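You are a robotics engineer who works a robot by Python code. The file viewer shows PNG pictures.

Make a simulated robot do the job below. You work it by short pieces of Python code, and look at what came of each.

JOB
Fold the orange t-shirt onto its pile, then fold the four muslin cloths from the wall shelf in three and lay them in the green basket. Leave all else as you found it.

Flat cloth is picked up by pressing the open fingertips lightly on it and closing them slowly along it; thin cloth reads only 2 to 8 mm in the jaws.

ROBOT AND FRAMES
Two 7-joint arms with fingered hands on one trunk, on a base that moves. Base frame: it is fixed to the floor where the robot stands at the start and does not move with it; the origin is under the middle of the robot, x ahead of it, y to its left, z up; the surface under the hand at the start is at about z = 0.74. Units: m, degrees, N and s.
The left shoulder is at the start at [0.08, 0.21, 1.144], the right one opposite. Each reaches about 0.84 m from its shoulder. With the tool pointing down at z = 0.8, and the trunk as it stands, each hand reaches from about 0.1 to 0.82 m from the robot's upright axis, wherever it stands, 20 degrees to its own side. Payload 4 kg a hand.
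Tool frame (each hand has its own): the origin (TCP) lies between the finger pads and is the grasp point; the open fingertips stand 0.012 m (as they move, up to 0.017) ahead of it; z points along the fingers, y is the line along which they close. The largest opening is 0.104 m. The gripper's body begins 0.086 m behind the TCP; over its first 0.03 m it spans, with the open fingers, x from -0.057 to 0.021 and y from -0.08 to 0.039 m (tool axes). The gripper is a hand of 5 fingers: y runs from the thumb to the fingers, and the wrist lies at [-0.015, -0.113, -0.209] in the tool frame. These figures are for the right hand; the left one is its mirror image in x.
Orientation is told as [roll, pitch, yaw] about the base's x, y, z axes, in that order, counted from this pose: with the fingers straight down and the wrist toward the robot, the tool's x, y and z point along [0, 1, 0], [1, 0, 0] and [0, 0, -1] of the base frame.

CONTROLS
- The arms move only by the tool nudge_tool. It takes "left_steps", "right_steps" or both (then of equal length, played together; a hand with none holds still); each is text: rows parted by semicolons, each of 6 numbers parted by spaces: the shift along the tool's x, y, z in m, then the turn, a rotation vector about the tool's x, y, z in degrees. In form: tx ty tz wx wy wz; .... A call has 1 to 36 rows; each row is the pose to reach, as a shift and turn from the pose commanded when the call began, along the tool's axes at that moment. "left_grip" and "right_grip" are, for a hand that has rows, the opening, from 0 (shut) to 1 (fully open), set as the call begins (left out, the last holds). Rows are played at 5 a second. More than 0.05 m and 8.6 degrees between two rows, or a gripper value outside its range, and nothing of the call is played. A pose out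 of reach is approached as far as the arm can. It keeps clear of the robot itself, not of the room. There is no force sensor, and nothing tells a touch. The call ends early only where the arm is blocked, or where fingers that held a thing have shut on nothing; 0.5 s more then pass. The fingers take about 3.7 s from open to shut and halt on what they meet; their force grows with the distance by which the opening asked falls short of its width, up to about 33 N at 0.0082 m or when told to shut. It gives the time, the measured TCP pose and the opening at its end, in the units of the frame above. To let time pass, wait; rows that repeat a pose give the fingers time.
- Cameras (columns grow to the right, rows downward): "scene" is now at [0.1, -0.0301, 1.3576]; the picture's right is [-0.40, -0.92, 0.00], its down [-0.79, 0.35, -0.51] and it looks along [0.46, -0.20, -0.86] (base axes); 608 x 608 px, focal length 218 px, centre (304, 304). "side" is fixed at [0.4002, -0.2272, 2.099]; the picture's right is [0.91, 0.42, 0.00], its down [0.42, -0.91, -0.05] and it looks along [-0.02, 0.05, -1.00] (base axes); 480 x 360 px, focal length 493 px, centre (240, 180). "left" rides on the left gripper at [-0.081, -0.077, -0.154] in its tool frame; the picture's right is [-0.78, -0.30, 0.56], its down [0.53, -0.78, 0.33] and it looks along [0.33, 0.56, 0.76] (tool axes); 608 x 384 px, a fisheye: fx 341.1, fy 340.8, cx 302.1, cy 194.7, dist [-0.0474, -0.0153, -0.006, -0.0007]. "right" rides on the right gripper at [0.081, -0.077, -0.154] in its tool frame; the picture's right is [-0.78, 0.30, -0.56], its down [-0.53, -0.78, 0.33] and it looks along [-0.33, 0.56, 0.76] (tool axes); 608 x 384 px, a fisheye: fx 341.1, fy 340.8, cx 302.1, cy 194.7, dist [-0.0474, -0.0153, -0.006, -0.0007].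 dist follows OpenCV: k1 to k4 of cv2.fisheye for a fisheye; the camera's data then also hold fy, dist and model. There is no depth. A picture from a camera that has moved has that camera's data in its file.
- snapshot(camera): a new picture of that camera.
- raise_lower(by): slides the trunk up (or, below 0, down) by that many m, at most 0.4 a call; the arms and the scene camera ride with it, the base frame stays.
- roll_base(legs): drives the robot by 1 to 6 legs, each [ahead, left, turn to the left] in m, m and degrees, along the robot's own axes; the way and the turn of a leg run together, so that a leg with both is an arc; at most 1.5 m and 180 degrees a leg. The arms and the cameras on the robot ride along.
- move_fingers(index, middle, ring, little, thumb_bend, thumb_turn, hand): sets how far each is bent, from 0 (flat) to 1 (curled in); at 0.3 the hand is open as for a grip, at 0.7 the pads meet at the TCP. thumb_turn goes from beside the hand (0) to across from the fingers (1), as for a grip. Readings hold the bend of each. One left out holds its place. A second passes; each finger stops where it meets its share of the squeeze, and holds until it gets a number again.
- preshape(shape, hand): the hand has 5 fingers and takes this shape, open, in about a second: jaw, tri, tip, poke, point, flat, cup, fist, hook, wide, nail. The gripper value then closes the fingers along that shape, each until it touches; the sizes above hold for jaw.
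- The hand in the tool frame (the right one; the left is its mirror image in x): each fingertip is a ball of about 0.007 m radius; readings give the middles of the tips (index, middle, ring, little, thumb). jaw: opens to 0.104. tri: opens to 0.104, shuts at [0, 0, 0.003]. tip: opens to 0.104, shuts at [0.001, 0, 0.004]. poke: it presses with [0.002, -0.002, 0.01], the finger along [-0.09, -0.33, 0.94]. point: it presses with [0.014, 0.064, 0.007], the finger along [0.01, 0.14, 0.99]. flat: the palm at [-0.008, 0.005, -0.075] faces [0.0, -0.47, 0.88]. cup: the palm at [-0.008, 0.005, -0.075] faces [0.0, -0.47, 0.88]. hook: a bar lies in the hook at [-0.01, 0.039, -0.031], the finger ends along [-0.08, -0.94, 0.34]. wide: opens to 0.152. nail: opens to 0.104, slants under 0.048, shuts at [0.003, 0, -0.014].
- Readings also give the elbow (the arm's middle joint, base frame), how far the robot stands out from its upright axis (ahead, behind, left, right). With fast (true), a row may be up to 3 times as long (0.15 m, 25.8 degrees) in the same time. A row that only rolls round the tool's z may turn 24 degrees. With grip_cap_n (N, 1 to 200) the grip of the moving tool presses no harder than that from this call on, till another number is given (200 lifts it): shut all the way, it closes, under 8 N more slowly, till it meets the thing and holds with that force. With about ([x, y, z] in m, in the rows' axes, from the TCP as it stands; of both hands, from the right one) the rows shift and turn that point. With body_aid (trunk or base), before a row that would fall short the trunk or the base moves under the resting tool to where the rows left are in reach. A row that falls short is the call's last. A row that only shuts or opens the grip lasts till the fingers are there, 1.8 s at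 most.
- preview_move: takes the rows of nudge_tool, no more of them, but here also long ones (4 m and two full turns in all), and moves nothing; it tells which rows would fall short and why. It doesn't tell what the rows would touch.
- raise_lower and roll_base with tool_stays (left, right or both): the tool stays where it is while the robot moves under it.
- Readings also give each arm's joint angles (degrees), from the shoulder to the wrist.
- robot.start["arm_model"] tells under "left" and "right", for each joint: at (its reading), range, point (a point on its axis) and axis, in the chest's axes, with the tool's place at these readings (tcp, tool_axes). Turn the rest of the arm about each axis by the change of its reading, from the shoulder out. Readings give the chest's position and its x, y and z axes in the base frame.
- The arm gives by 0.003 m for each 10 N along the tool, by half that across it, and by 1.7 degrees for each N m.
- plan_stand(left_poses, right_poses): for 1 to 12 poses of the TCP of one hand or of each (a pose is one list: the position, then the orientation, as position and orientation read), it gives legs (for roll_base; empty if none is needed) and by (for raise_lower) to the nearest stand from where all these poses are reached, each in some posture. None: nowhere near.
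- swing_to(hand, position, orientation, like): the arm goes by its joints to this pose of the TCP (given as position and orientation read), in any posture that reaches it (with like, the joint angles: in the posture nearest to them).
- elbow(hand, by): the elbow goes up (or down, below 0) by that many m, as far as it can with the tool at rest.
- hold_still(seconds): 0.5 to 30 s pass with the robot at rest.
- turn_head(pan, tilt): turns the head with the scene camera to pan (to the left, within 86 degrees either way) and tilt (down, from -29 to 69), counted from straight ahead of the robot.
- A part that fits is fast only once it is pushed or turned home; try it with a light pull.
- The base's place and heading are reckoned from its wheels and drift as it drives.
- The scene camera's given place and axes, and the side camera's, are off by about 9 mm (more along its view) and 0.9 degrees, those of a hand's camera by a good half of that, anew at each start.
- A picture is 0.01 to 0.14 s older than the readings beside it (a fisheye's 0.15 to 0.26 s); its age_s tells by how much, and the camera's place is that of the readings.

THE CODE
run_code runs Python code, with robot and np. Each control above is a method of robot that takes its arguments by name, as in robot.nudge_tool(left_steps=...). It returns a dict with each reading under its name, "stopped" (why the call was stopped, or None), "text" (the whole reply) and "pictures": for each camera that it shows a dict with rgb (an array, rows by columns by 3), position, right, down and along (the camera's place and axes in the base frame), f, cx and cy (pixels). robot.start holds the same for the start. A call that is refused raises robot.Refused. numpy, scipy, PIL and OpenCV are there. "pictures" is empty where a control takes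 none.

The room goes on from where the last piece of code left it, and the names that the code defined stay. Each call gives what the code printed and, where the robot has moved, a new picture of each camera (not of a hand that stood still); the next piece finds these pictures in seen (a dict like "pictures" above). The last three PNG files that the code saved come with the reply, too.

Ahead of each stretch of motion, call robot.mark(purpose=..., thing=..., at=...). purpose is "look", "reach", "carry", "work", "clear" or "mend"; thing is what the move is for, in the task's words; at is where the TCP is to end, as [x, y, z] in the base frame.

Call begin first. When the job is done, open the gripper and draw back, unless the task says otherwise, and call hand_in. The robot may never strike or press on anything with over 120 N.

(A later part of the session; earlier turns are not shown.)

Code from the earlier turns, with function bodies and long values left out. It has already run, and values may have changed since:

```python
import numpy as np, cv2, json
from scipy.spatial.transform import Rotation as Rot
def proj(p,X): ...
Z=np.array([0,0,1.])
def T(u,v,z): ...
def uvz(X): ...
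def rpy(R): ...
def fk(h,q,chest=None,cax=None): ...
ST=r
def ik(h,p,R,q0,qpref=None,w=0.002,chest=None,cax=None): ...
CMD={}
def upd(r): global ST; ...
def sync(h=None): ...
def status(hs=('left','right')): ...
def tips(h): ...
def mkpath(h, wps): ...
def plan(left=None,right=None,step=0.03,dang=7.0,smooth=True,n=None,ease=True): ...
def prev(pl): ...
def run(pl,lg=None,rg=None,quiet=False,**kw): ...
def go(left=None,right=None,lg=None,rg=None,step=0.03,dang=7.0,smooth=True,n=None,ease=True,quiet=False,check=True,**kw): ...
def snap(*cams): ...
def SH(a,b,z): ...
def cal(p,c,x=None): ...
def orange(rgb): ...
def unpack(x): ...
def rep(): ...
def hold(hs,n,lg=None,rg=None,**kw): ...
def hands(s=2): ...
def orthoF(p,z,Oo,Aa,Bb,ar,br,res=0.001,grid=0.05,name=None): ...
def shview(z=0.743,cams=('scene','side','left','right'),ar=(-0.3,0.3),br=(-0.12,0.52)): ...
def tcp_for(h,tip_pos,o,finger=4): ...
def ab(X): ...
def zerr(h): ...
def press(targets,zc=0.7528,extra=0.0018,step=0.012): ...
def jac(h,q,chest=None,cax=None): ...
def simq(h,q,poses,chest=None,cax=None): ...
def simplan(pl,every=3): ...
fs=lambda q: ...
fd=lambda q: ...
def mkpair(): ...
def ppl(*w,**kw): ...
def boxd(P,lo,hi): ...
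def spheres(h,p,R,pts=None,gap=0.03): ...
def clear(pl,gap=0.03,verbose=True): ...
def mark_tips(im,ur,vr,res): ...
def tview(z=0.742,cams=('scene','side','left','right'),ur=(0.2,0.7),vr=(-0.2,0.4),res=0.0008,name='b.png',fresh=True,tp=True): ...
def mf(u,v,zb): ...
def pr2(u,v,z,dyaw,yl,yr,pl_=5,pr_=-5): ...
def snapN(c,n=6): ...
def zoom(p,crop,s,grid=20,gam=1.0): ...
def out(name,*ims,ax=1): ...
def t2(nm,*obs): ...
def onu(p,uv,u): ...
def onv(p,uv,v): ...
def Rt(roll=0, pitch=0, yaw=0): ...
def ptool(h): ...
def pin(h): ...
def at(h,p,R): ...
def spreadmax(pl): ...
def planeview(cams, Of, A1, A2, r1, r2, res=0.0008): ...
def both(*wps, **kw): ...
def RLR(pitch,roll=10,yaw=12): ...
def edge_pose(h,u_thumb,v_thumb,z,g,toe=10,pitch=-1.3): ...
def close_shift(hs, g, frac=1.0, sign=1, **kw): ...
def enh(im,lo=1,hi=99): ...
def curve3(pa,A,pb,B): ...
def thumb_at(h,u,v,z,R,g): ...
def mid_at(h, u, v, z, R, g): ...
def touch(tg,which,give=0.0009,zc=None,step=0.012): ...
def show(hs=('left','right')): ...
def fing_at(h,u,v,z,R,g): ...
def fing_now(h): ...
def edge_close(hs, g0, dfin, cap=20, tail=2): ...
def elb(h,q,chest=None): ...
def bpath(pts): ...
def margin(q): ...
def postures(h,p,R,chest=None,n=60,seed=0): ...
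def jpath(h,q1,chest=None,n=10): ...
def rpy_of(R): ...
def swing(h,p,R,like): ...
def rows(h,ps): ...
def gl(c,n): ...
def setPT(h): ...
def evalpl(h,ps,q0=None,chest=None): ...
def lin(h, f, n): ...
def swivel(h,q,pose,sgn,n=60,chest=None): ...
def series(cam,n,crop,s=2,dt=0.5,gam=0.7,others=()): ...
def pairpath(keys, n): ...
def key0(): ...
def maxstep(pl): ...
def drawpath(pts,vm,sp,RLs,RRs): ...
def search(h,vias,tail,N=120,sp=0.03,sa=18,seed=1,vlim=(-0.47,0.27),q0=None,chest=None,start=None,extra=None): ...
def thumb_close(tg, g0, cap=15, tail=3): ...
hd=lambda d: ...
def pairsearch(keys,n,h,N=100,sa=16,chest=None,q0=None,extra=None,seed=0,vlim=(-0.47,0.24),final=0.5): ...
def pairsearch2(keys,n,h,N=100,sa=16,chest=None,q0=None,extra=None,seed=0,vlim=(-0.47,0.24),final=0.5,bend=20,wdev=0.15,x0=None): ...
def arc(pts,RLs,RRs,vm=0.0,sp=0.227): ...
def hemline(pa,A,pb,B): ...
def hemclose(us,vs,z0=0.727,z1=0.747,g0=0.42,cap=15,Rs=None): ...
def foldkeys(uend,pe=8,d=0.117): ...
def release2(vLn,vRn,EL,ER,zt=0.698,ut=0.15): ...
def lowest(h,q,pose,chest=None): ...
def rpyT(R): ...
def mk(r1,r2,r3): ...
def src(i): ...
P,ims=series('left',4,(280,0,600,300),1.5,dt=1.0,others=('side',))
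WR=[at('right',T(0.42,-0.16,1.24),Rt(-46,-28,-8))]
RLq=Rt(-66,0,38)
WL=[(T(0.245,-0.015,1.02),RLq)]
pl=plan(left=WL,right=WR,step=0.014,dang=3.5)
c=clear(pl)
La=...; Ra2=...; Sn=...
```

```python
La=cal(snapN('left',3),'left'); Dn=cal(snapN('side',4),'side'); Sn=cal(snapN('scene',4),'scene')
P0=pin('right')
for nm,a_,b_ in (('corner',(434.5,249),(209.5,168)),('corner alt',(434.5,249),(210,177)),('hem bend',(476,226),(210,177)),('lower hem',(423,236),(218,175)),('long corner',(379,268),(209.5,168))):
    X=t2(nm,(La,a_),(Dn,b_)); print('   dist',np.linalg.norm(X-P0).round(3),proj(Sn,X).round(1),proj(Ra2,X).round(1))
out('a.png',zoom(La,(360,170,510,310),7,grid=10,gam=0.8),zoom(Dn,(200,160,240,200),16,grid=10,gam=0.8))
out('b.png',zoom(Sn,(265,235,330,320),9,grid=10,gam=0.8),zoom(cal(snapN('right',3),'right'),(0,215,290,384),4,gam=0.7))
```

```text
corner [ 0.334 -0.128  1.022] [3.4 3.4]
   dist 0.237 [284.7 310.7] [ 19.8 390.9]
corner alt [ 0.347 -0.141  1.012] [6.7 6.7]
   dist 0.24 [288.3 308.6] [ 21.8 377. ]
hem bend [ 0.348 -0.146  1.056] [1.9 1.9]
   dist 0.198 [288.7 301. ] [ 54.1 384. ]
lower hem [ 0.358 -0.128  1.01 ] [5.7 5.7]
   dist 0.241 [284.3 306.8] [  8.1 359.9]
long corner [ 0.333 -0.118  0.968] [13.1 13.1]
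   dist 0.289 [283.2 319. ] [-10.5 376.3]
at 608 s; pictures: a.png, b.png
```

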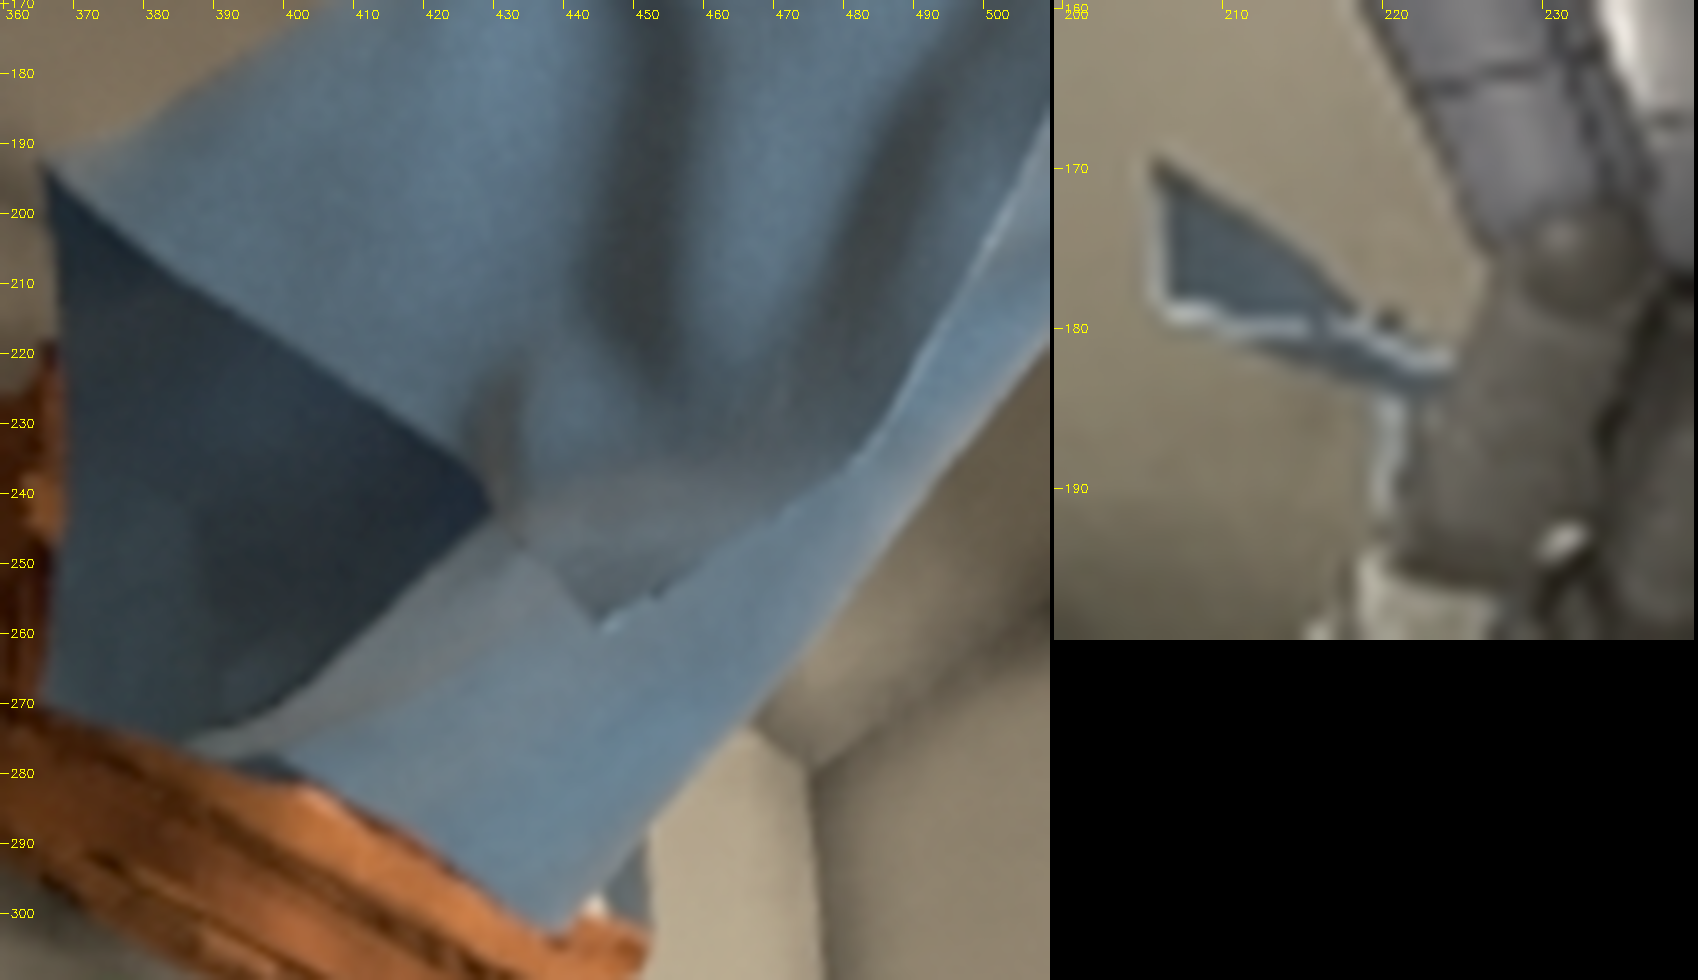

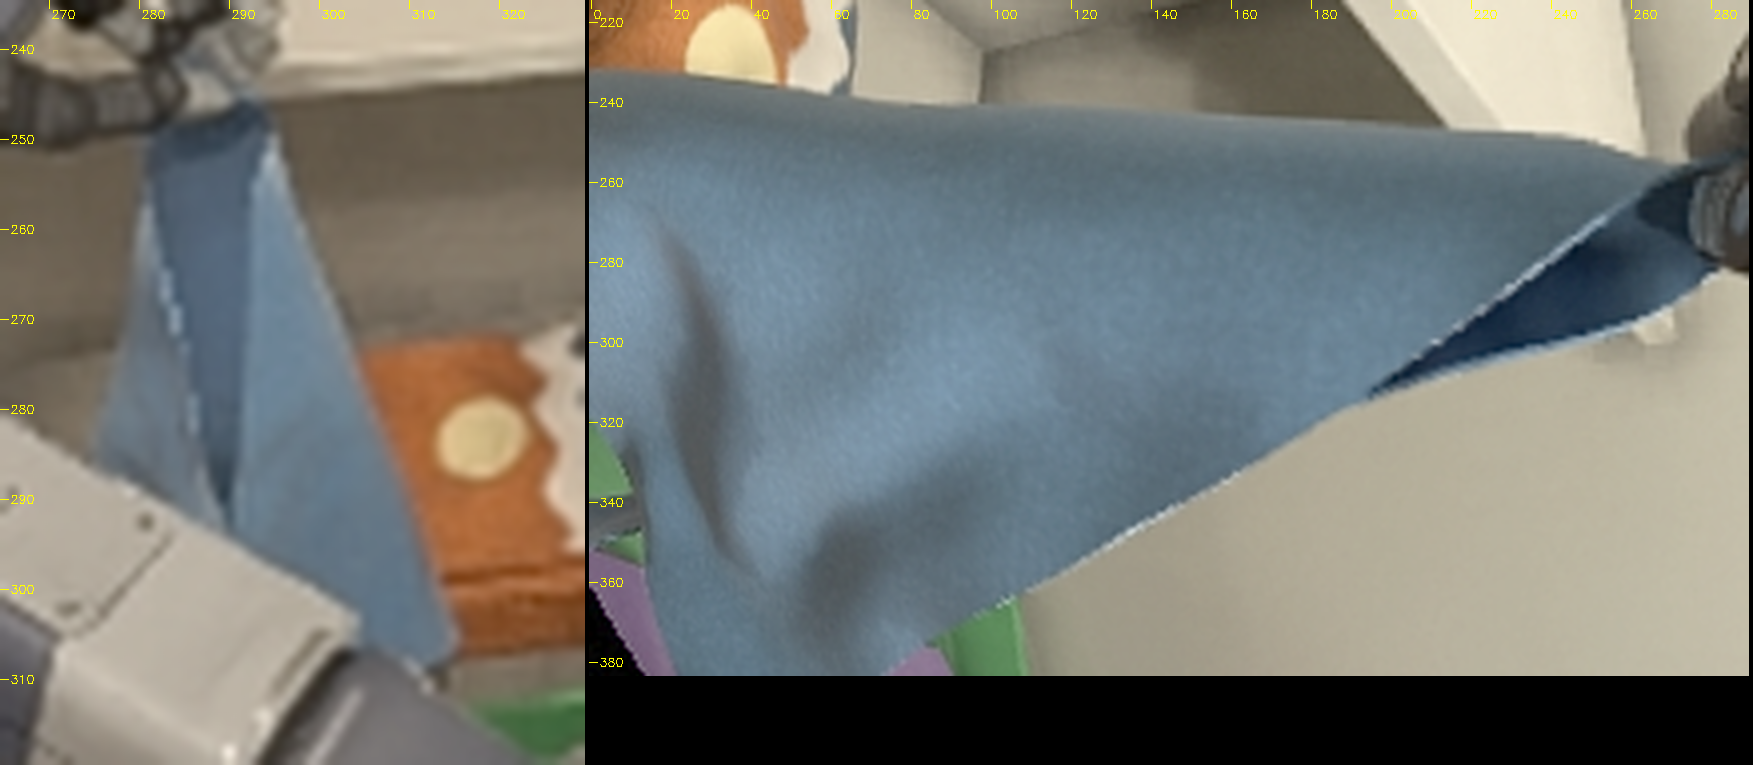

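```python
t2('corner',(La,(445,260)),(Dn,(205.7,169.3)))
t2('hem',(La,(481,236)),(Dn,(206,178.5)))
t2('low',(La,(425,237)),(Dn,(218,178)))
tg=T(0.343,-0.139,1.034)
ad=hd(-15)
for Rq in ((-68,-15,58),(-68,-15,50),(-68,-5,52),(-68,-22,50)):
    RLq=Rt(*Rq)
    pl=plan(left=[(tg-0.062*ad+0.002*Z,RLq),(tg,RLq)],step=0.016,dang=5)
    qs,es,m=evalpl('left',pl['left']); print(Rq,len(qs),round(m),np.round(qs[-1]),es[-1].round(2)); clear(pl); prev(pl)
```

```text
corner [ 0.327 -0.137  1.024] [1.2 1.2]
hem [ 0.342 -0.153  1.055] [1.7 1.7]
low [ 0.362 -0.133  1.008] [6.2 6.2]
(-68, -15, 58) 13 10 [  95.  -55.  -48.   65.  123.  -40. -121.] [-0.1  -0.18  1.28]
left end q [  95.  -55.  -48.   65.  123.  -40. -121.] joint margin 10 (j2,row 8)
{'self': (0.033, 'forearm', 'elbow', 12)}
preview 13 rows: left hand would fall short: row 4, 5, 6, 7, 8, 9, 10, 11, 12, 13 (row 4: the arm would meet the robot's body; short by 0.016 m and 3.0 degrees; another posture of the arm reaches the last pose; with body_aid the robot looks for a place from which the rows are in reach)
(-68, -15, 50) 13 17 [  89.  -47.  -55.   69.  120.  -32. -109.] [-0.13 -0.15  1.25]
left end q [  89.  -47.  -55.   69.  120.  -32. -109.] joint margin 17 (j2,row 8)
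{}
preview 13 rows: left hand would fall short: row 5, 6, 7, 8, 9, 10, 11, 12, 13 (row 5: the arm would meet the robot's body; short by 0.016 m and 3.0 degrees; another posture of the arm reaches the last pose; with body_aid the robot looks for a place from which the rows are in reach)
(-68, -5, 52) 13 15 [ 89. -50. -56.  73. 115. -23. -97.] [-0.13 -0.16  1.26]
left end q [ 89. -50. -56.  73. 115. -23. -97.] joint margin 15 (j2,row 8)
{'self': (0.044, 'cam', 'forearm', 8)}
preview 13 rows: left hand would fall short: row 5, 6, 7, 8, 9, 10, 11, 12, 13 (row 5: the arm would meet the robot's body; short by 0.016 m and 2.0 degrees; another posture of the arm reaches the last pose; with body_aid the robot looks for a place from which the rows are in reach)
(-68, -22, 50) 13 16 [  91.  -46.  -55.   65.  123.  -39. -117.] [-0.12 -0.15  1.24]
left end q [  91.  -46.  -55.   65.  123.  -39. -117.] joint margin 16 (j1,row 12)
{}
preview 13 rows: left hand would fall short: row 4, 5, 6, 7, 8, 9, 10, 11, 12, 13 (row 4: the arm would meet the robot's body; short by 0.008 m and 2.0 degrees; another posture of the arm reaches the last pose; with body_aid the robot looks for a place from which the rows are in reach)
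at 608 s; pictures: scene, side
```

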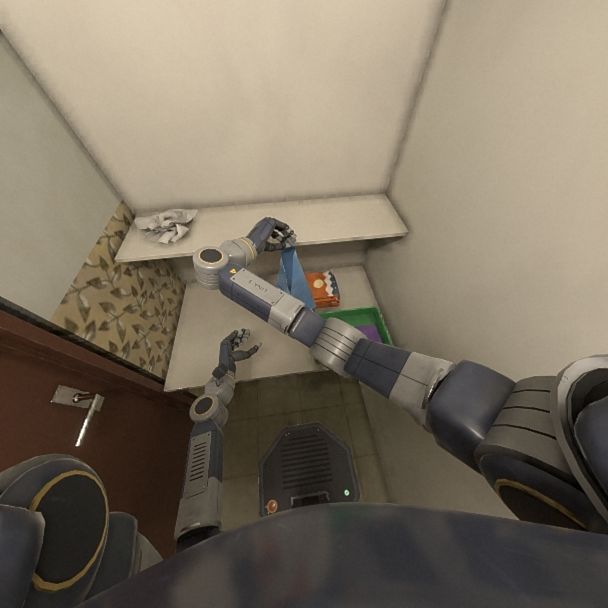

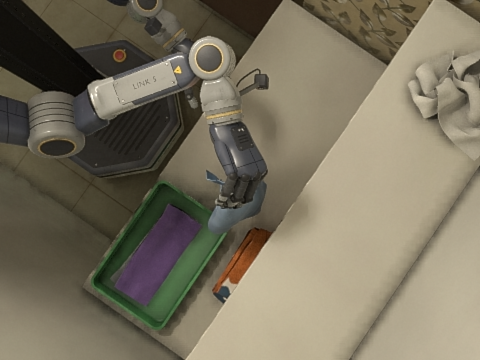

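```python
tg=T(0.344,-0.143,1.035)
print([ (np.round(q).tolist(),elb('left',q).round(2).tolist()) for q in swivel('left',ST['left_joint angles'],CMD['left'],-1,24)[::4]])
for Rq in ((-68,-15,52),(-68,-5,48)):
    RLq=Rt(*Rq)
    for seed in (1,2):
        Wp=search('left',[(T(0.27,-0.07,1.03),Rt(-67,-7,43))],[(tg-0.062*ad+0.002*Z,RLq),(tg,RLq)],N=80,sp=0.015,sa=12,seed=seed,vlim=(0.0,0.27))
        print(uvz(Wp[0][0]).round(3),rpyT(Wp[0][1]))
```

```text
[([16.0, -26.0, -10.0, 94.0, 90.0, -17.0, -26.0], [-0.25, 0.04, 1.18]), ([-1.0, -25.0, -1.0, 94.0, 100.0, -10.0, -29.0], [-0.25, 0.08, 1.18]), ([-13.0, -25.0, 5.0, 94.0, 116.0, -5.0, -40.0], [-0.25, 0.11, 1.18]), ([-17.0, -26.0, 7.0, 94.0, 133.0, -3.0, -56.0], [-0.25, 0.12, 1.18]), ([-20.0, -26.0, 9.0, 94.0, 150.0, -3.0, -72.0], [-0.25, 0.13, 1.18]), ([-22.0, -26.0, 9.0, 94.0, 168.0, -2.0, -89.0], [-0.25, 0.13, 1.18])]
24.0 margin 40 dq 17 [[0.01, 0.0, 0.0, 7.42, 2.79, 8.19]] [ 14.   8. -66.  68.  94.  53.  -8.] [-0.08  0.1   1.15] ev 0.029 0.104
19.9 margin 39 dq 19 [[0.01, 0.01, 0.0, 13.15, 1.65, 13.74]] [ 17.  10. -71.  68.  95.  54.  -8.] [-0.07  0.11  1.15] ev 0.017 0.109
19.3 margin 34 dq 20 [[0.0, -0.0, 0.02, -3.45, 8.16, -3.84]] [ 73. -17. -91.  68.  50.  31.   3.] [-0.15 -0.    1.16] ev -0.002 0.034
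[ 0.278 -0.068  1.031] [-59.3  -9.2  50.1]
23.8 margin 38 dq 17 [[-0.01, -0.02, 0.0, 9.08, 2.9, 5.97]] [ 22.  14. -84.  68. 102.  59.  -7.] [-0.05  0.12  1.15] ev 0.008 0.123
22.5 margin 39 dq 19 [[-0.0, -0.02, 0.0, 5.81, 3.76, 5.65]] [ 15.   9. -68.  68.  94.  53.  -8.] [-0.07  0.11  1.15] ev 0.024 0.106
21.6 margin 39 dq 19 [[-0.0, -0.01, 0.0, 10.67, 2.18, 4.81]] [ 14.   9. -67.  68.  94.  53.  -8.] [-0.08  0.1   1.15] ev 0.029 0.105
[ 0.263 -0.089  1.032] [-57.8  -9.9  47.6]
24.8 margin 40 dq 15 [[0.01, 0.0, 0.0, 7.42, 2.79, 8.19]] [ 21.   3. -63.  74.  98.  38. -13.] [-0.11  0.1   1.14] ev 0.029 0.097
23.2 margin 40 dq 19 [[0.0, -0.0, 0.0, 3.59, 4.15, 4.23]] [  7.   2. -46.  74.  97.  37. -13.] [-0.11  0.09  1.14] ev 0.028 0.092
22.8 margin 38 dq 12 [[-0.02, 0.0, 0.01, 15.52, -1.33, -7.41]] [ 10.   2. -50.  74.  97.  37. -13.] [-0.11  0.09  1.14] ev 0.029 0.093
[ 0.278 -0.068  1.031] [-59.3  -9.2  50.1]
20.0 margin 43 dq 17 [[0.01, 0.02, 0.01, 6.1, 2.59, -22.3]] [ 20.   3. -62.  74.  98.  38. -13.] [-0.11  0.1   1.14] ev 0.04 0.097
18.7 margin 43 dq 18 [[0.01, 0.03, 0.0, 7.69, 1.88, -23.47]] [ 10.   2. -50.  74.  97.  37. -13.] [-0.11  0.09  1.14] ev 0.039 0.093
18.7 margin 43 dq 18 [[0.01, 0.02, 0.01, 7.71, 1.69, -24.46]] [ 34.   6. -80.  74. 102.  41. -12.] [-0.09  0.11  1.14] ev 0.04 0.111
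[ 0.277 -0.051  1.04 ] [-60.4  -6.9  19.9]
at 608 s; pictures: none, as the robot has not moved
```

```python
RLq=Rt(-66,-12,52)
pre=(tg-0.062*ad+0.002*Z,RLq)
pl=plan(left=[(T(0.268,-0.07,1.03),Rt(-56,-8,46)),pre],step=0.016,dang=4)
full={'left':pl['left']+[(tg-d*ad,RLq) for d in (0.045,0.03,0.015,0)]}
qs,es,m=evalpl('left',full['left']); print(len(qs),round(m),np.round(qs[-1]),es[-1].round(2),es[:,1].min()); c=clear(full)
if prev(full) and es[:,1].min()>0.01:
    run(pl,lg=0.48); show(('left',))
    Lb=cal(snap('left')[0],'left'); Db=cal(snap('side')[0],'side')
    out('a.png',zoom(Lb,(200,130,460,380),4,gam=0.75),zoom(Db,(180,150,240,210),12,grid=10,gam=0.8))
```

```text
13 32 [ 72. -20. -88.  70.  56.  27.  -4.] [-0.16 -0.01  1.16] -0.044462939228170024
left end q [ 72. -20. -88.  70.  56.  27.  -4.] joint margin 32 (j2,row 4)
{'self': (0.046, 'cam', 'forearm', 6)}
preview 13 rows: every row is in reach
at 608 s; pictures: scene, side
```

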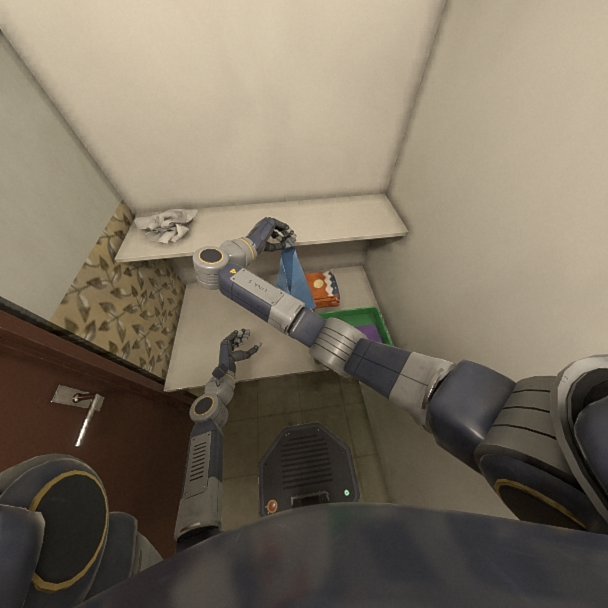

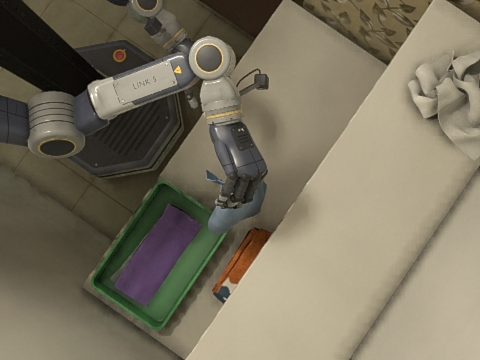

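```python
res=[]
for ro in (-40,-48,-56,-80):
  for pi_ in (-20,-8,4):
    for yw in (30,40,50):
      for Rq in ((-66,-12,52),(-60,-8,50)):
        o=[]
        for st,da in ((0.008,2),(0.018,5)):
            RLq=Rt(*Rq); pre=(tg-0.062*ad+0.002*Z,RLq)
            pl=plan(left=[(T(0.265,-0.065,1.03),Rt(ro,pi_,yw)),pre,(tg,RLq)],step=st,dang=da)
            qs,es,m=evalpl('left',pl['left']); o.append((es[:,1].min().round(3),round(m),np.abs(np.array(qs)[:,5]).min().round()))
        res.append((min(o[0][0],o[1][0]),(ro,pi_,yw),Rq,o,np.round(qs[-1])))
res.sort(key=lambda r:-r[0])
for r in res[:14]: print(r[1],r[2],[tuple(map(float,x)) for x in r[3]],r[4])
```

```text
(-48, -20, 30) (-66, -12, 52) [(0.025, 40.0, 2.0), (0.026, 40.0, 2.0)] [ 11.   7. -62.  71.  98.  51. -13.]
(-48, -20, 50) (-60, -8, 50) [(0.025, 33.0, 1.0), (0.024, 33.0, 3.0)] [  74.  -13. -100.   76.   93.   32.  -33.]
(-48, -20, 50) (-66, -12, 52) [(0.019, 38.0, 1.0), (0.019, 38.0, 3.0)] [ 22.  13. -81.  71. 106.  57. -11.]
(-48, -20, 40) (-66, -12, 52) [(0.015, 38.0, 0.0), (0.015, 38.0, 1.0)] [ 21.  11. -77.  71. 104.  55. -12.]
(-48, -20, 40) (-60, -8, 50) [(0.005, 35.0, 1.0), (0.01, 35.0, 2.0)] [ 72. -15. -95.  76.  90.  29. -33.]
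(-56, -8, 30) (-66, -12, 52) [(-0.012, 35.0, 1.0), (-0.015, 35.0, 3.0)] [ 72. -20. -88.  70.  55.  27.  -4.]
(-56, -8, 40) (-66, -12, 52) [(-0.027, 35.0, 2.0), (-0.024, 35.0, 3.0)] [ 72. -20. -87.  70.  55.  27.  -4.]
(-48, -20, 30) (-60, -8, 50) [(-0.04, 34.0, 1.0), (-0.042, 34.0, 2.0)] [ 73. -26. -82.  76.  74.  19. -30.]
(-40, -20, 30) (-66, -12, 52) [(-0.046, 32.0, 1.0), (-0.047, 32.0, 2.0)] [ 73. -23. -84.  70.  49.  25.  -1.]
(-48, -8, 30) (-66, -12, 52) [(-0.053, 33.0, 0.0), (-0.057, 32.0, 2.0)] [ 75. -28. -78.  70.  30.  22.  11.]
(-56, -8, 50) (-66, -12, 52) [(-0.058, 29.0, 1.0), (-0.051, 30.0, 0.0)] [ 72. -19. -89.  70.  58.  28.  -5.]
(-56, 4, 40) (-66, -12, 52) [(-0.064, 32.0, 2.0), (-0.07, 31.0, 3.0)] [ 76. -31. -76.  70.  21.  20.  17.]
(-40, -8, 30) (-66, -12, 52) [(-0.069, 31.0, 1.0), (-0.073, 31.0, 3.0)] [ 76. -31. -75.  70.  19.  20.  19.]
(-56, -8, 50) (-60, -8, 50) [(-0.074, 29.0, 1.0), (-0.078, 29.0, 0.0)] [ 76. -33. -76.  76.  54.  13. -18.]
at 608 s; pictures: none, as the robot has not moved
```

```python
RLq=Rt(-66,-12,52)
pre=(tg-0.062*ad+0.002*Z,RLq)
pl=plan(left=[(T(0.265,-0.065,1.03),Rt(-49,-20,36)),pre],step=0.016,dang=4.5)
full={'left':pl['left']+[(tg-d*ad,RLq) for d in (0.045,0.03,0.015,0)]}
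qs,es,m=evalpl('left',full['left']); print(len(qs),round(m),np.round(qs[-1]),es[-1].round(2),es[:,1].min()); c=clear(full)
if prev(full) and es[:,1].min()>0.0:
    run(pl,lg=0.48); show(('left',))
    Lb=cal(snap('left')[0],'left'); Db=cal(snap('side')[0],'side')
    out('a.png',zoom(Lb,(200,130,460,380),4,gam=0.75),zoom(Db,(180,150,240,210),12,grid=10,gam=0.8))
```

```text
17 13 [  91.  -52.  -54.   71.  119.  -29. -110.] [-0.12 -0.16  1.27] -0.16475834903169154
left end q [  91.  -52.  -54.   71.  119.  -29. -110.] joint margin 13 (j2,row 12)
{'self': (0.047, 'forearm', 'elbow', 16)}
preview 17 rows: every row is in reach
at 608 s; pictures: scene, side
```

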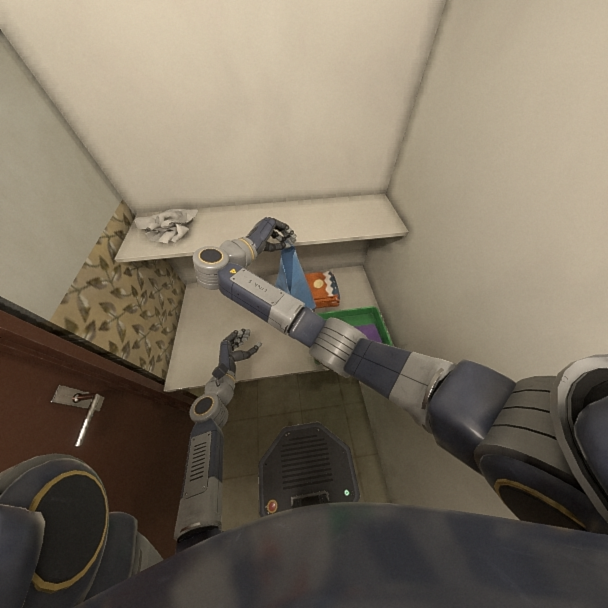

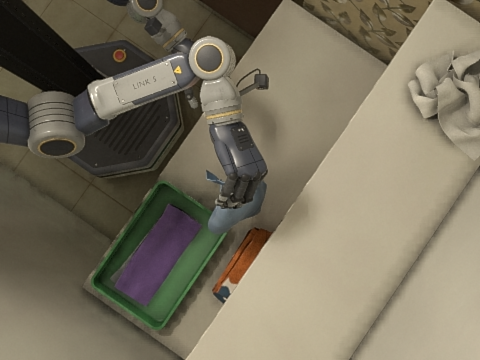

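```python
ql=lowest('left',ST['left_joint angles'],CMD['left']); print(np.round(ql),elb('left',ql),elb('left',ST['left_joint angles']))
sw=swivel('left',ST['left_joint angles'],CMD['left'],-1,12)
for q0 in (ST['left_joint angles'],sw[3],sw[5],sw[8]):
  print('q0',np.round(q0),elb('left',q0).round(4))
  for Rq in ((-66,-12,52),(-58,-12,50),(-50,-12,50),(-45,-12,50),(-50,-22,48)):
    o=[]
    for st,da in ((0.008,2),(0.016,4.5),(0.022,6)):
        RLq=Rt(*Rq); pre=(tg-0.062*ad+0.002*Z,RLq)
        pl=plan(left=[pre],step=st,dang=da); ps=pl['left']+[(tg-d*ad,RLq) for d in (0.045,0.03,0.015,0)]
        qs,es,m=evalpl('left',ps,q0); o.append((float(es[:,1].min().round(3)),round(m),float(np.abs(np.array(qs)[:,5]).min().round())))
    print('   ',Rq,o,np.round(qs[-1]))
```

```text
[ -1. -25.  -1.  94. 100. -10. -29.] [-0.253  0.083  1.18 ] [-0.251  0.028  1.184]
q0 [ 21. -27. -12.  95.  87. -20. -25.] [-0.251  0.028  1.184]
    (-66, -12, 52) [(-0.166, 13, 12.0), (-0.165, 13, 11.0), (-0.165, 13, 11.0)] [  91.  -52.  -54.   71.  119.  -29. -110.]
    (-58, -12, 50) [(-0.181, 8, 4.0), (-0.181, 8, 5.0), (-0.181, 8, 7.0)] [  92.  -57.  -52.   75.  109.  -23. -111.]
    (-50, -12, 50) [(-0.137, 20, 0.0), (-0.14, 19, 0.0), (-0.14, 19, 2.0)] [ 83. -46. -69.  77.  34.  11. -24.]
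    (-45, -12, 50) [(-0.169, 12, 1.0), (-0.17, 11, 1.0), (-0.171, 11, 1.0)] [ 88. -55. -65.  77.  18.   9. -21.]
    (-50, -22, 48) [(-0.194, 3, 4.0), (-0.194, 3, 5.0), (-0.194, 3, 5.0)] [  96.  -62.  -47.   73.  112.  -31. -133.]
q0 [  3. -25.  -3.  94.  97. -11. -27.] [-0.253  0.073  1.18 ]
    (-66, -12, 52) [(-0.163, 14, 8.0), (-0.163, 14, 8.0), (-0.162, 14, 8.0)] [  90.  -51.  -54.   71.  120.  -29. -111.]
    (-58, -12, 50) [(-0.18, 8, 2.0), (-0.181, 8, 2.0), (-0.181, 8, 3.0)] [  92.  -57.  -52.   75.  109.  -23. -111.]
    (-50, -12, 50) [(-0.141, 19, 0.0), (-0.141, 19, 0.0), (-0.147, 18, 1.0)] [ 84. -48. -67.  77.  22.  10. -14.]
    (-45, -12, 50) [(-0.172, 11, 1.0), (-0.175, 10, 1.0), (-0.172, 11, 1.0)] [ 88. -55. -64.  77.  15.   9. -18.]
    (-50, -22, 48) [(-0.194, 3, 2.0), (-0.194, 3, 3.0), (-0.194, 3, 3.0)] [  96.  -62.  -47.   73.  112.  -31. -133.]
q0 [ -5. -25.   1.  94. 104.  -8. -31.] [-0.252  0.091  1.18 ]
    (-66, -12, 52) [(-0.162, 14, 7.0), (-0.162, 14, 7.0), (-0.162, 14, 7.0)] [  90.  -51.  -55.   71.  121.  -28. -111.]
    (-58, -12, 50) [(-0.18, 8, 2.0), (-0.181, 8, 2.0), (-0.181, 8, 2.0)] [  92.  -57.  -52.   75.  109.  -23. -111.]
    (-50, -12, 50) [(0.075, 41, 1.0), (0.075, 41, 1.0), (0.073, 41, 1.0)] [-30.   7. -14.  77. 115.  54. -45.]
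    (-45, -12, 50) [(0.063, 41, 2.0), (0.059, 41, 2.0), (0.062, 41, 6.0)] [-37.   9.  -7.  77. 119.  58. -53.]
    (-50, -22, 48) [(-0.194, 3, 2.0), (-0.194, 3, 2.0), (-0.194, 3, 2.0)] [  96.  -62.  -47.   73.  112.  -31. -133.]
q0 [-13. -25.   5.  94. 116.  -5. -40.] [-0.25   0.109  1.181]
    (-66, -12, 52) [(-0.16, 15, 5.0), (-0.16, 15, 5.0), (-0.16, 15, 5.0)] [  89.  -50.  -55.   71.  122.  -28. -112.]
    (-58, -12, 50) [(-0.179, 9, 1.0), (-0.18, 9, 1.0), (-0.18, 9, 1.0)] [  92.  -57.  -53.   75.  110.  -23. -111.]
    (-50, -12, 50) [(0.086, 41, 1.0), (0.087, 41, 1.0), (0.088, 41, 1.0)] [ -5.   9. -44.  77. 119.  57. -43.]
    (-45, -12, 50) [(0.073, 41, 1.0), (0.073, 41, 1.0), (0.073, 41, 3.0)] [-22.  10. -25.  77. 122.  60. -51.]
    (-50, -22, 48) [(-0.193, 4, 1.0), (-0.193, 3, 1.0), (-0.194, 3, 1.0)] [  96.  -62.  -47.   73.  112.  -31. -133.]
at 608 s; pictures: none, as the robot has not moved
```

```python
rs=np.random.RandomState(3)
RLq=Rt(-62,-12,52); pre=(tg-0.062*ad+0.002*Z,RLq)
def robust(via,q0,k=4):
    o=[];mb=[]
    for j in range(k):
        Rv=Rot.from_rotvec(np.radians(rs.randn(3)*2.0*(j>0))).as_matrix()@via[1]
        st,da=((0.016,4.5),(0.008,2.2))[j%2]
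        ps=plan(left=[(via[0]+rs.randn(3)*0.002*(j>0),Rv),pre],step=st,dang=da)['left']+[(tg-d*ad,RLq) for d in (0.04,0.02,0)]
        qs,es,m=evalpl('left',ps,q0); o.append(es[:,1].min()); mb.append(np.abs(np.array(qs)[:,5]).min())
        if o[-1]<-0.02: break
    return min(o),min(mb),qs[-1]
for nm,q0 in (('now',ST['left_joint angles']),('low',sw[4])):
    res=[]
    for i in range(150):
        a_=(rs.uniform(-95,-30),rs.uniform(-40,25),rs.uniform(10,65)); p_=(rs.uniform(0.245,0.29),rs.uniform(-0.07,0.0),rs.uniform(1.0,1.05))
        o,mb,qe=robust((T(*p_),Rt(*a_)),q0); res.append((o,mb,np.round(a_),np.round(p_,3),np.round(qe)))
    good=[r for r in res if r[0]>-0.0]; good.sort(key=lambda r:-r[1])
    print(nm,len(good))
    for r in good[:8]: print('  ',round(r[0],3),round(r[1],1),r[2],r[3],r[4])
```

```text
now 1
   0.015 0.1 [-42. -22.  31.] [ 0.258 -0.022  1.012] [ 10.   8. -61.  72. 105.  53. -21.]
low 3
   0.081 2.0 [-31. -23.  57.] [ 0.256 -0.055  1.004] [-24.   5. -20.  72.  99.  48. -22.]
   0.08 0.6 [-34. -32.  57.] [ 0.264 -0.038  1.007] [-11.   5. -36.  72. 101.  50. -22.]
   0.066 0.2 [-43. -25.  22.] [ 0.252 -0.026  1.042] [ -2.   6. -45.  72. 102.  51. -21.]
at 608 s; pictures: none, as the robot has not moved
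```

```python
RLq=Rt(-62,-12,52); pre=(tg-0.062*ad+0.002*Z,RLq)
for mid in ((T(0.255,-0.05,1.025),Rt(-55,-12,45)),(T(0.255,-0.03,1.02),Rt(-50,-12,50)),(T(0.26,-0.06,1.02),Rt(-45,-5,45)),(T(0.26,-0.07,1.025),Rt(-55,0,40)),(T(0.26,-0.07,1.025),Rt(-62,-12,45))):
    ps=plan(left=[mid],step=0.012,dang=3)['left']; qs,es,m=evalpl('left',ps)
    ql=lowest('left',qs[-1],mid)
    sv=CMD['left']; CMD['left']=mid
    ps2=plan(left=[pre],step=0.012,dang=3)['left']+[(tg-d*ad,RLq) for d in (0.04,0.02,0)]; CMD['left']=sv
    q2,e2,m2=evalpl('left',ps2,ql)
    print(rpyT(mid[1]),np.round(qs[-1]),es[-1].round(3),'->',np.round(ql),elb('left',ql).round(3),'->',np.round(q2[-1]),e2[:,1].min().round(3),round(m2))
for q in postures('left',tg,RLq)[:10] if isinstance(postures('left',tg,RLq),list) else []: print(q)
```

```text
[-55. -12.  45.] [ 53. -39. -38.  95. 103. -10. -74.] [-0.239 -0.074  1.22 ] -> [   4.  -23.  -22.   95.  270.  -20. -214.] [-0.244  0.078  1.175] -> [   0.    6.  -48.   72.  282.  -51. -201.] 0.079 -118
[-50. -12.  50.] [ 50. -38. -40.  96.  51.   3. -21.] [-0.244 -0.064  1.216] -> [-35. -20.  -0.  96. 108.  43. -40.] [-0.204  0.147  1.167] -> [-37.   5.  -6.  72.  98.  47. -22.] 0.077 47
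[-45.  -5.  45.] [ 67. -46. -47.  99.  15. -13.  -0.] [-0.21  -0.125  1.247] -> [-34. -15.  -0.  99. -51. -44. 119.] [-0.188  0.133  1.159] -> [-35.   5.  -8.  72. -82. -47. 158.] 0.078 13
[-55.   0.  40.] [ 51. -34. -41.  99.  29. -18.   9.] [-0.231 -0.055  1.203] -> [-28. -19.   1.  99. -44. -26. 118.] [-0.208  0.132  1.165] -> [-25.   5. -20.  72. -81. -48. 158.] 0.081 13
[-62. -12.  45.] [ 57. -39. -38.  89. 115. -20. -84.] [-0.227 -0.086  1.222] -> [ -37.  -19.    0.   89.  266.  -34. -193.] [-0.199  0.147  1.165] -> [ -35.    5.   -8.   72.  278.  -47. -202.] 0.078 -114
[-29.809   4.667 -14.052  72.464  98.359  47.83  -22.167]
[ 14.688   9.858 -68.249  72.458 107.057  54.948 -20.117]
[-51.492   4.6     9.942  72.466  96.187  46.1   -22.468]
[ 21.669  16.302 -84.123  72.457 114.646  61.142 -17.341]
[ 73.751 -26.419 -82.374  72.447  52.875  22.822 -11.179]
[-76.211   5.583  37.818  72.468  93.132  43.725 -22.742]
[  77.734  -11.189 -107.279   72.451   83.835   37.084  -22.466]
[  86.422   -7.921 -120.702   72.451  -91.05   -40.622  157.203]
[-49.778   4.569   8.052  72.466 -83.661 -46.225 157.577]
[  73.154  -16.745  -95.072   72.451 -105.506  -31.505  159.459]
at 608 s; pictures: none, as the robot has not moved
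```

```python
RLq=Rt(-60,-8,50); pre=(tg-0.062*ad+0.002*Z,RLq)
mid=(T(0.262,-0.066,1.026),Rt(-54,0,40))
pl=plan(left=[mid],step=0.012,dang=3)
qs,es,m=evalpl('left',pl['left']); print(np.round(qs[-1]),es[-1],np.abs(np.array(qs)[:,5]).min())
if prev(pl):
    run(pl,lg=0.48)
    q=ST['left_joint angles']; ql=lowest('left',q,CMD['left']); print(np.round(ql),elb('left',ql))
    sw=swivel('left',q,CMD['left'],-1,40)
    for x in sw[::4]:
        ps2=plan(left=[pre],step=0.012,dang=3)['left']+[(tg-d*ad,RLq) for d in (0.04,0.02,0)]
        q2,e2,m2=evalpl('left',ps2,x); print(np.round(x),elb('left',x).round(3),'->',np.round(q2[-1]),e2[:,1].min().round(3),round(m2))
    Lm=cal(snap('left')[0],'left'); out('a.png',zoom(Lm,(240,100,500,360),4,gam=0.75))
```

```text
[ 53. -34. -42.  99.  26. -19.  11.] [-0.227 -0.057  1.203] 13.970364165846473
preview 6 rows: every row is in reach
t 610.9 stopped None chest z 1.4424
left pos [ 0.247 -0.109  1.028] err mm [-0.1  0.6  1.6] rpy [-53.9, 0.1, 30.3] gap 0.0491 elbow uvz [-0.18   0.178  1.169] q [-57.4, -20.9, 21.0, 100.2, 135.2, 33.7, -51.6]
[-26. -18.   0.  99. 140.  26. -67.] [-0.209  0.128  1.164]
[-53. -20.  18.  99. 135.  32. -54.] [-0.184  0.17   1.166] -> [-49.   4.   9.  76. 105.  43. -31.] 0.076 34
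[-35. -19.   6.  99. 138.  28. -62.] [-0.202  0.142  1.164] -> [-31.   4. -10.  76. 107.  44. -30.] 0.081 32
[-17. -19.  -6.  99. 142.  24. -72.] [-0.215  0.114  1.164] -> [-11.   4. -33.  76. 108.  46. -29.] 0.088 30
[ -1. -20. -17.  99. 148.  21. -84.] [-0.225  0.086  1.166] -> [ 24.  11. -77.  76. 116.  53. -25.] 0.047 24
[ 14. -22. -26.  99. 157.  19. -98.] [-0.232  0.057  1.17 ] -> [  89.  -53.  -57.   76.  112.  -17. -104.] -0.166 13
[  26.  -24.  -32.   99.  168.   17. -114.] [-0.236  0.029  1.175] -> [  84.  -46.  -63.   76.  140.  -11. -122.] -0.141 1
[  35.  -27.  -36.   99.  180.   16. -131.] [-0.236  0.002  1.182] -> [  82.  -43.  -66.   76.  161.   -9. -140.] -0.128 -13
[  44.  -30.  -40.   99.  193.   17. -149.] [-0.234 -0.025  1.19 ] -> [  80.  -41.  -68.   76.  181.   -8. -156.] -0.117 -27
[  52.  -34.  -42.   99.  205.   19. -167.] [-0.228 -0.055  1.202] -> [  79.  -39.  -70.   76.  200.   -9. -172.] -0.107 -40
[  61.  -39.  -43.   99.  216.   23. -186.] [-0.215 -0.09   1.218] -> [  77.  -35.  -73.   76.  221.  -11. -189.] -0.091 -58
at 611 s; pictures: scene, left, side, a.png
```

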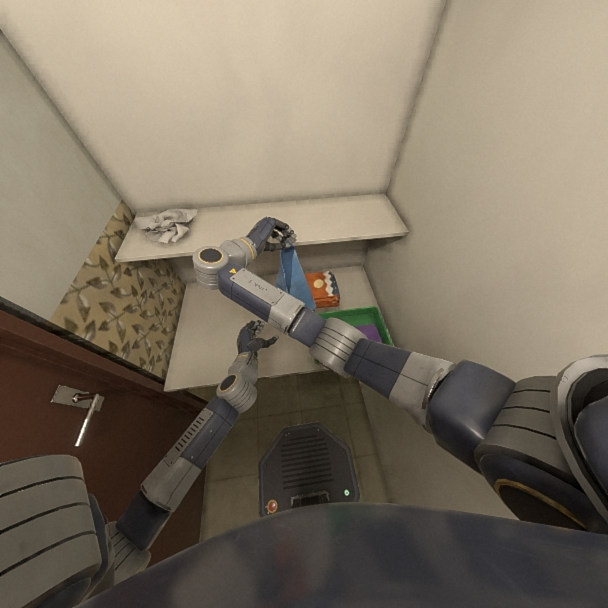

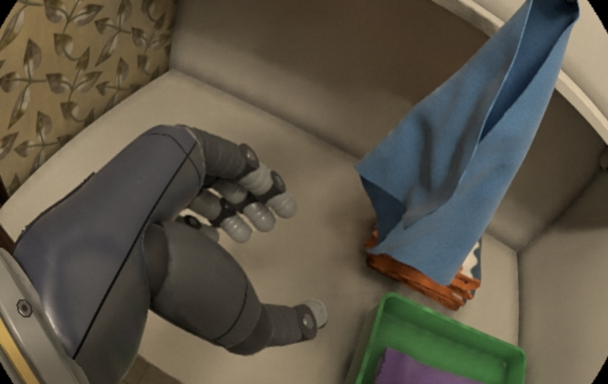

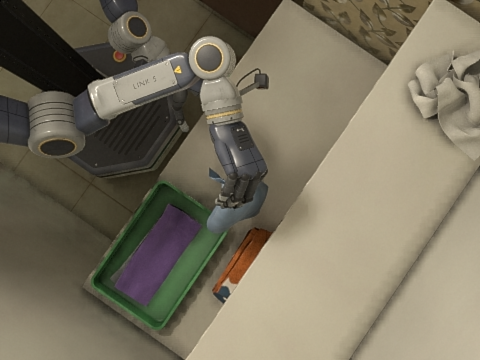

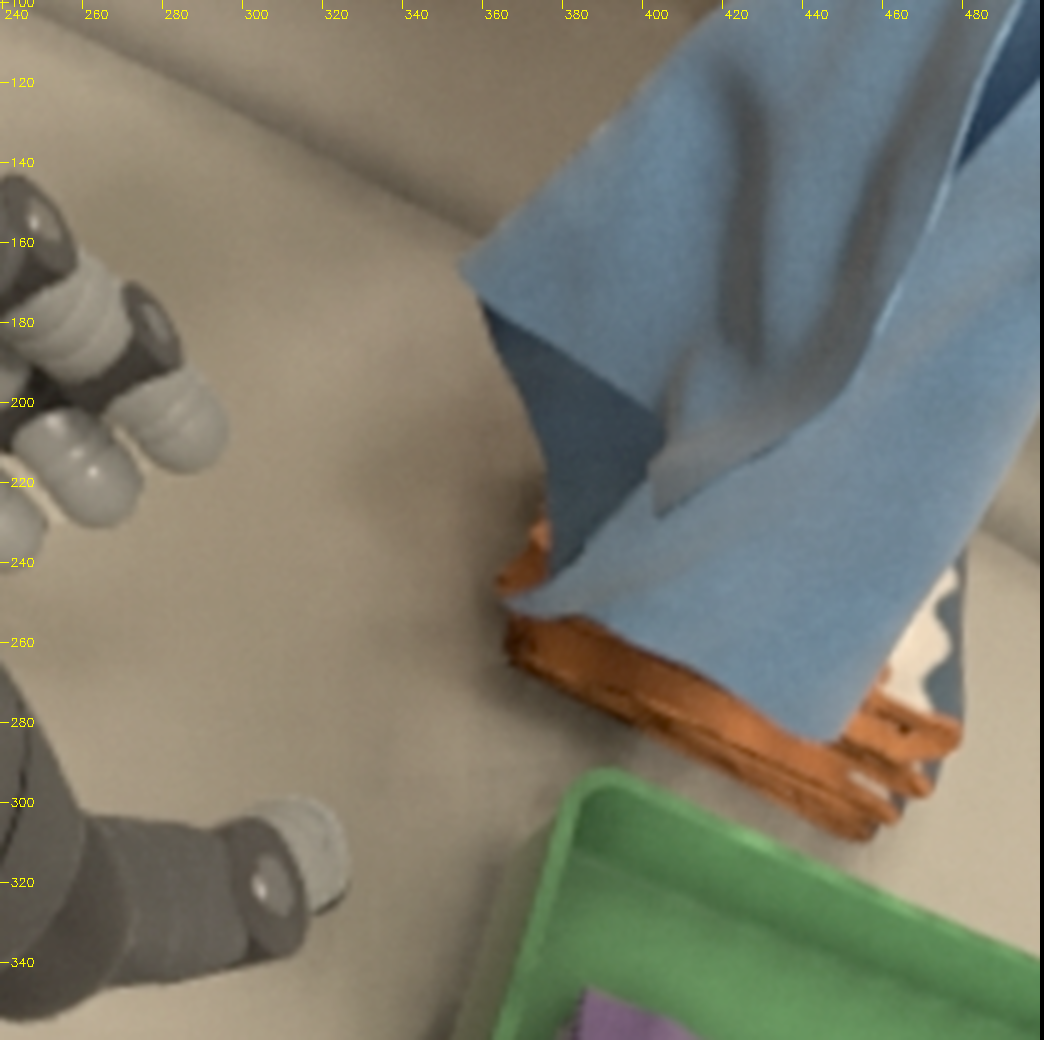

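```python
obs=[]
for i in range(3):
    a_,b_=snap('left','side'); obs.append((cal(a_,'left'),cal(b_,'side')))
out('a.png',*[zoom(a_,(380,180,460,250),7,grid=10,gam=0.75) for a_,b_ in obs])
out('b.png',*[zoom(b_,(195,158,235,193),14,grid=5,gam=0.8) for a_,b_ in obs])
```

```text
at 611 s; pictures: a.png, b.png
```

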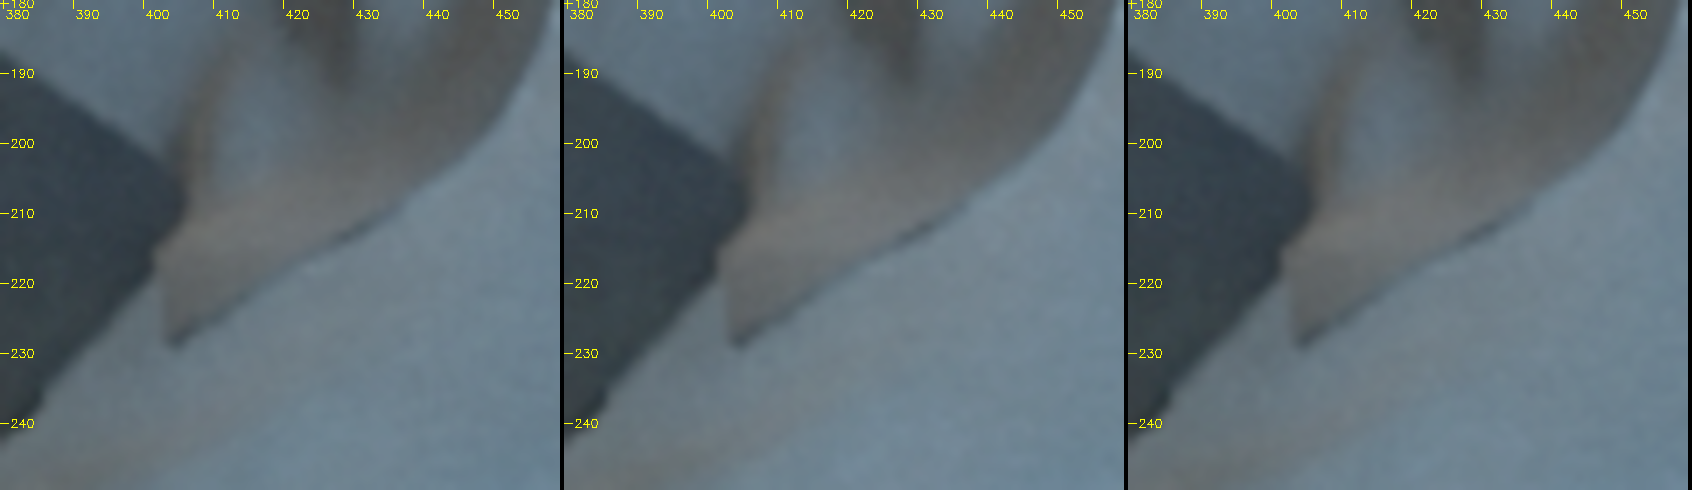

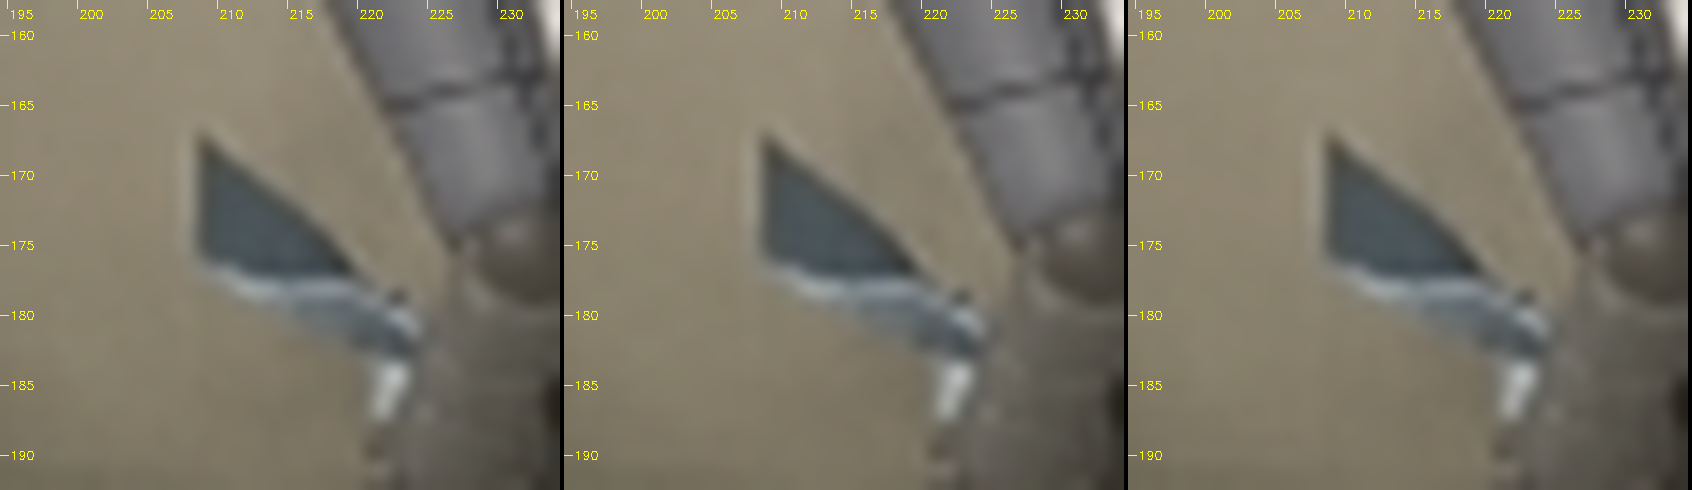

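```python
Lm,Dm=obs[-1]
A_=t2('corner',(Lm,(403.5,229.3)),(Dm,(208.6,166.8)))
B_=t2('hem',(Lm,(447,201)),(Dm,(208.6,176.2)))
C_=t2('low',(Lm,(406,209)),(Dm,(219,177)))
e1=(B_-A_)/np.linalg.norm(B_-A_); e2=(C_-A_)/np.linalg.norm(C_-A_); nrm=np.cross(e1,e2); nrm/=np.linalg.norm(nrm)
print(uvz(e1),uvz(e2),uvz(nrm),np.degrees(np.arccos(e1@e2)))
tg=A_+0.017*e1+0.017*e2; print(uvz(tg))
RLq=Rt(-64,-14,54); print(uvz(RLq[:,0]),uvz(RLq[:,1]),uvz(RLq[:,2]))
pre=(tg-0.05*ad,RLq)
pl=plan(left=[pre],step=0.014,dang=4)
full={'left':pl['left']+[(tg-d*ad,RLq) for d in (0.035,0.02,0.01,0)]}
c=clear(full)
if prev(full):
    run(pl); show(('left',))
    Lb,Db=[cal(x,c_) for x,c_ in zip(snap('left','side'),('left','side'))]
    out('a.png',zoom(Lb,(200,130,460,380),4,gam=0.75),zoom(Db,(180,150,240,210),12,grid=10,gam=0.8))
```

```text
corner [ 0.33  -0.128  1.024] [2. 2.]
hem [ 0.344 -0.145  1.054] [2.3 2.3]
low [ 0.361 -0.133  1.015] [3.4 3.4]
[ 0.387 -0.463  0.798] [ 0.951 -0.129 -0.281] [0.238 0.886 0.398] 78.2577486172176
[ 0.352 -0.138  1.033]
[-0.227  0.434 -0.872] [0.57  0.785 0.242] [ 0.789 -0.443 -0.425]
left end q [-53.   6.  13.  69.  90.  47. -17.] joint margin 36 (j5,row 0)
{'self': (0.044, 'cam', 'forearm', 3)}
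preview 11 rows: every row is in reach
t 612.8 stopped None chest z 1.4424
left pos [ 0.279 -0.175  1.034] err mm [ 0.  -0.3  1.3] rpy [-64.1, -14.1, 44.4] gap 0.0491 elbow uvz [-0.128  0.103  1.144] q [-57.2, -2.6, 9.2, 77.1, 92.8, 53.9, -16.1]
left gap 0.0491 zerr 0.0013 [[0.3268, -0.1041, 1.0459], [0.3229, -0.0971, 1.0316], [0.3158, -0.0878, 1.018], [0.3042, -0.0754, 1.0106], [0.2882, -0.1526, 1.0254]]
at 613 s; pictures: scene, left, side, a.png
```

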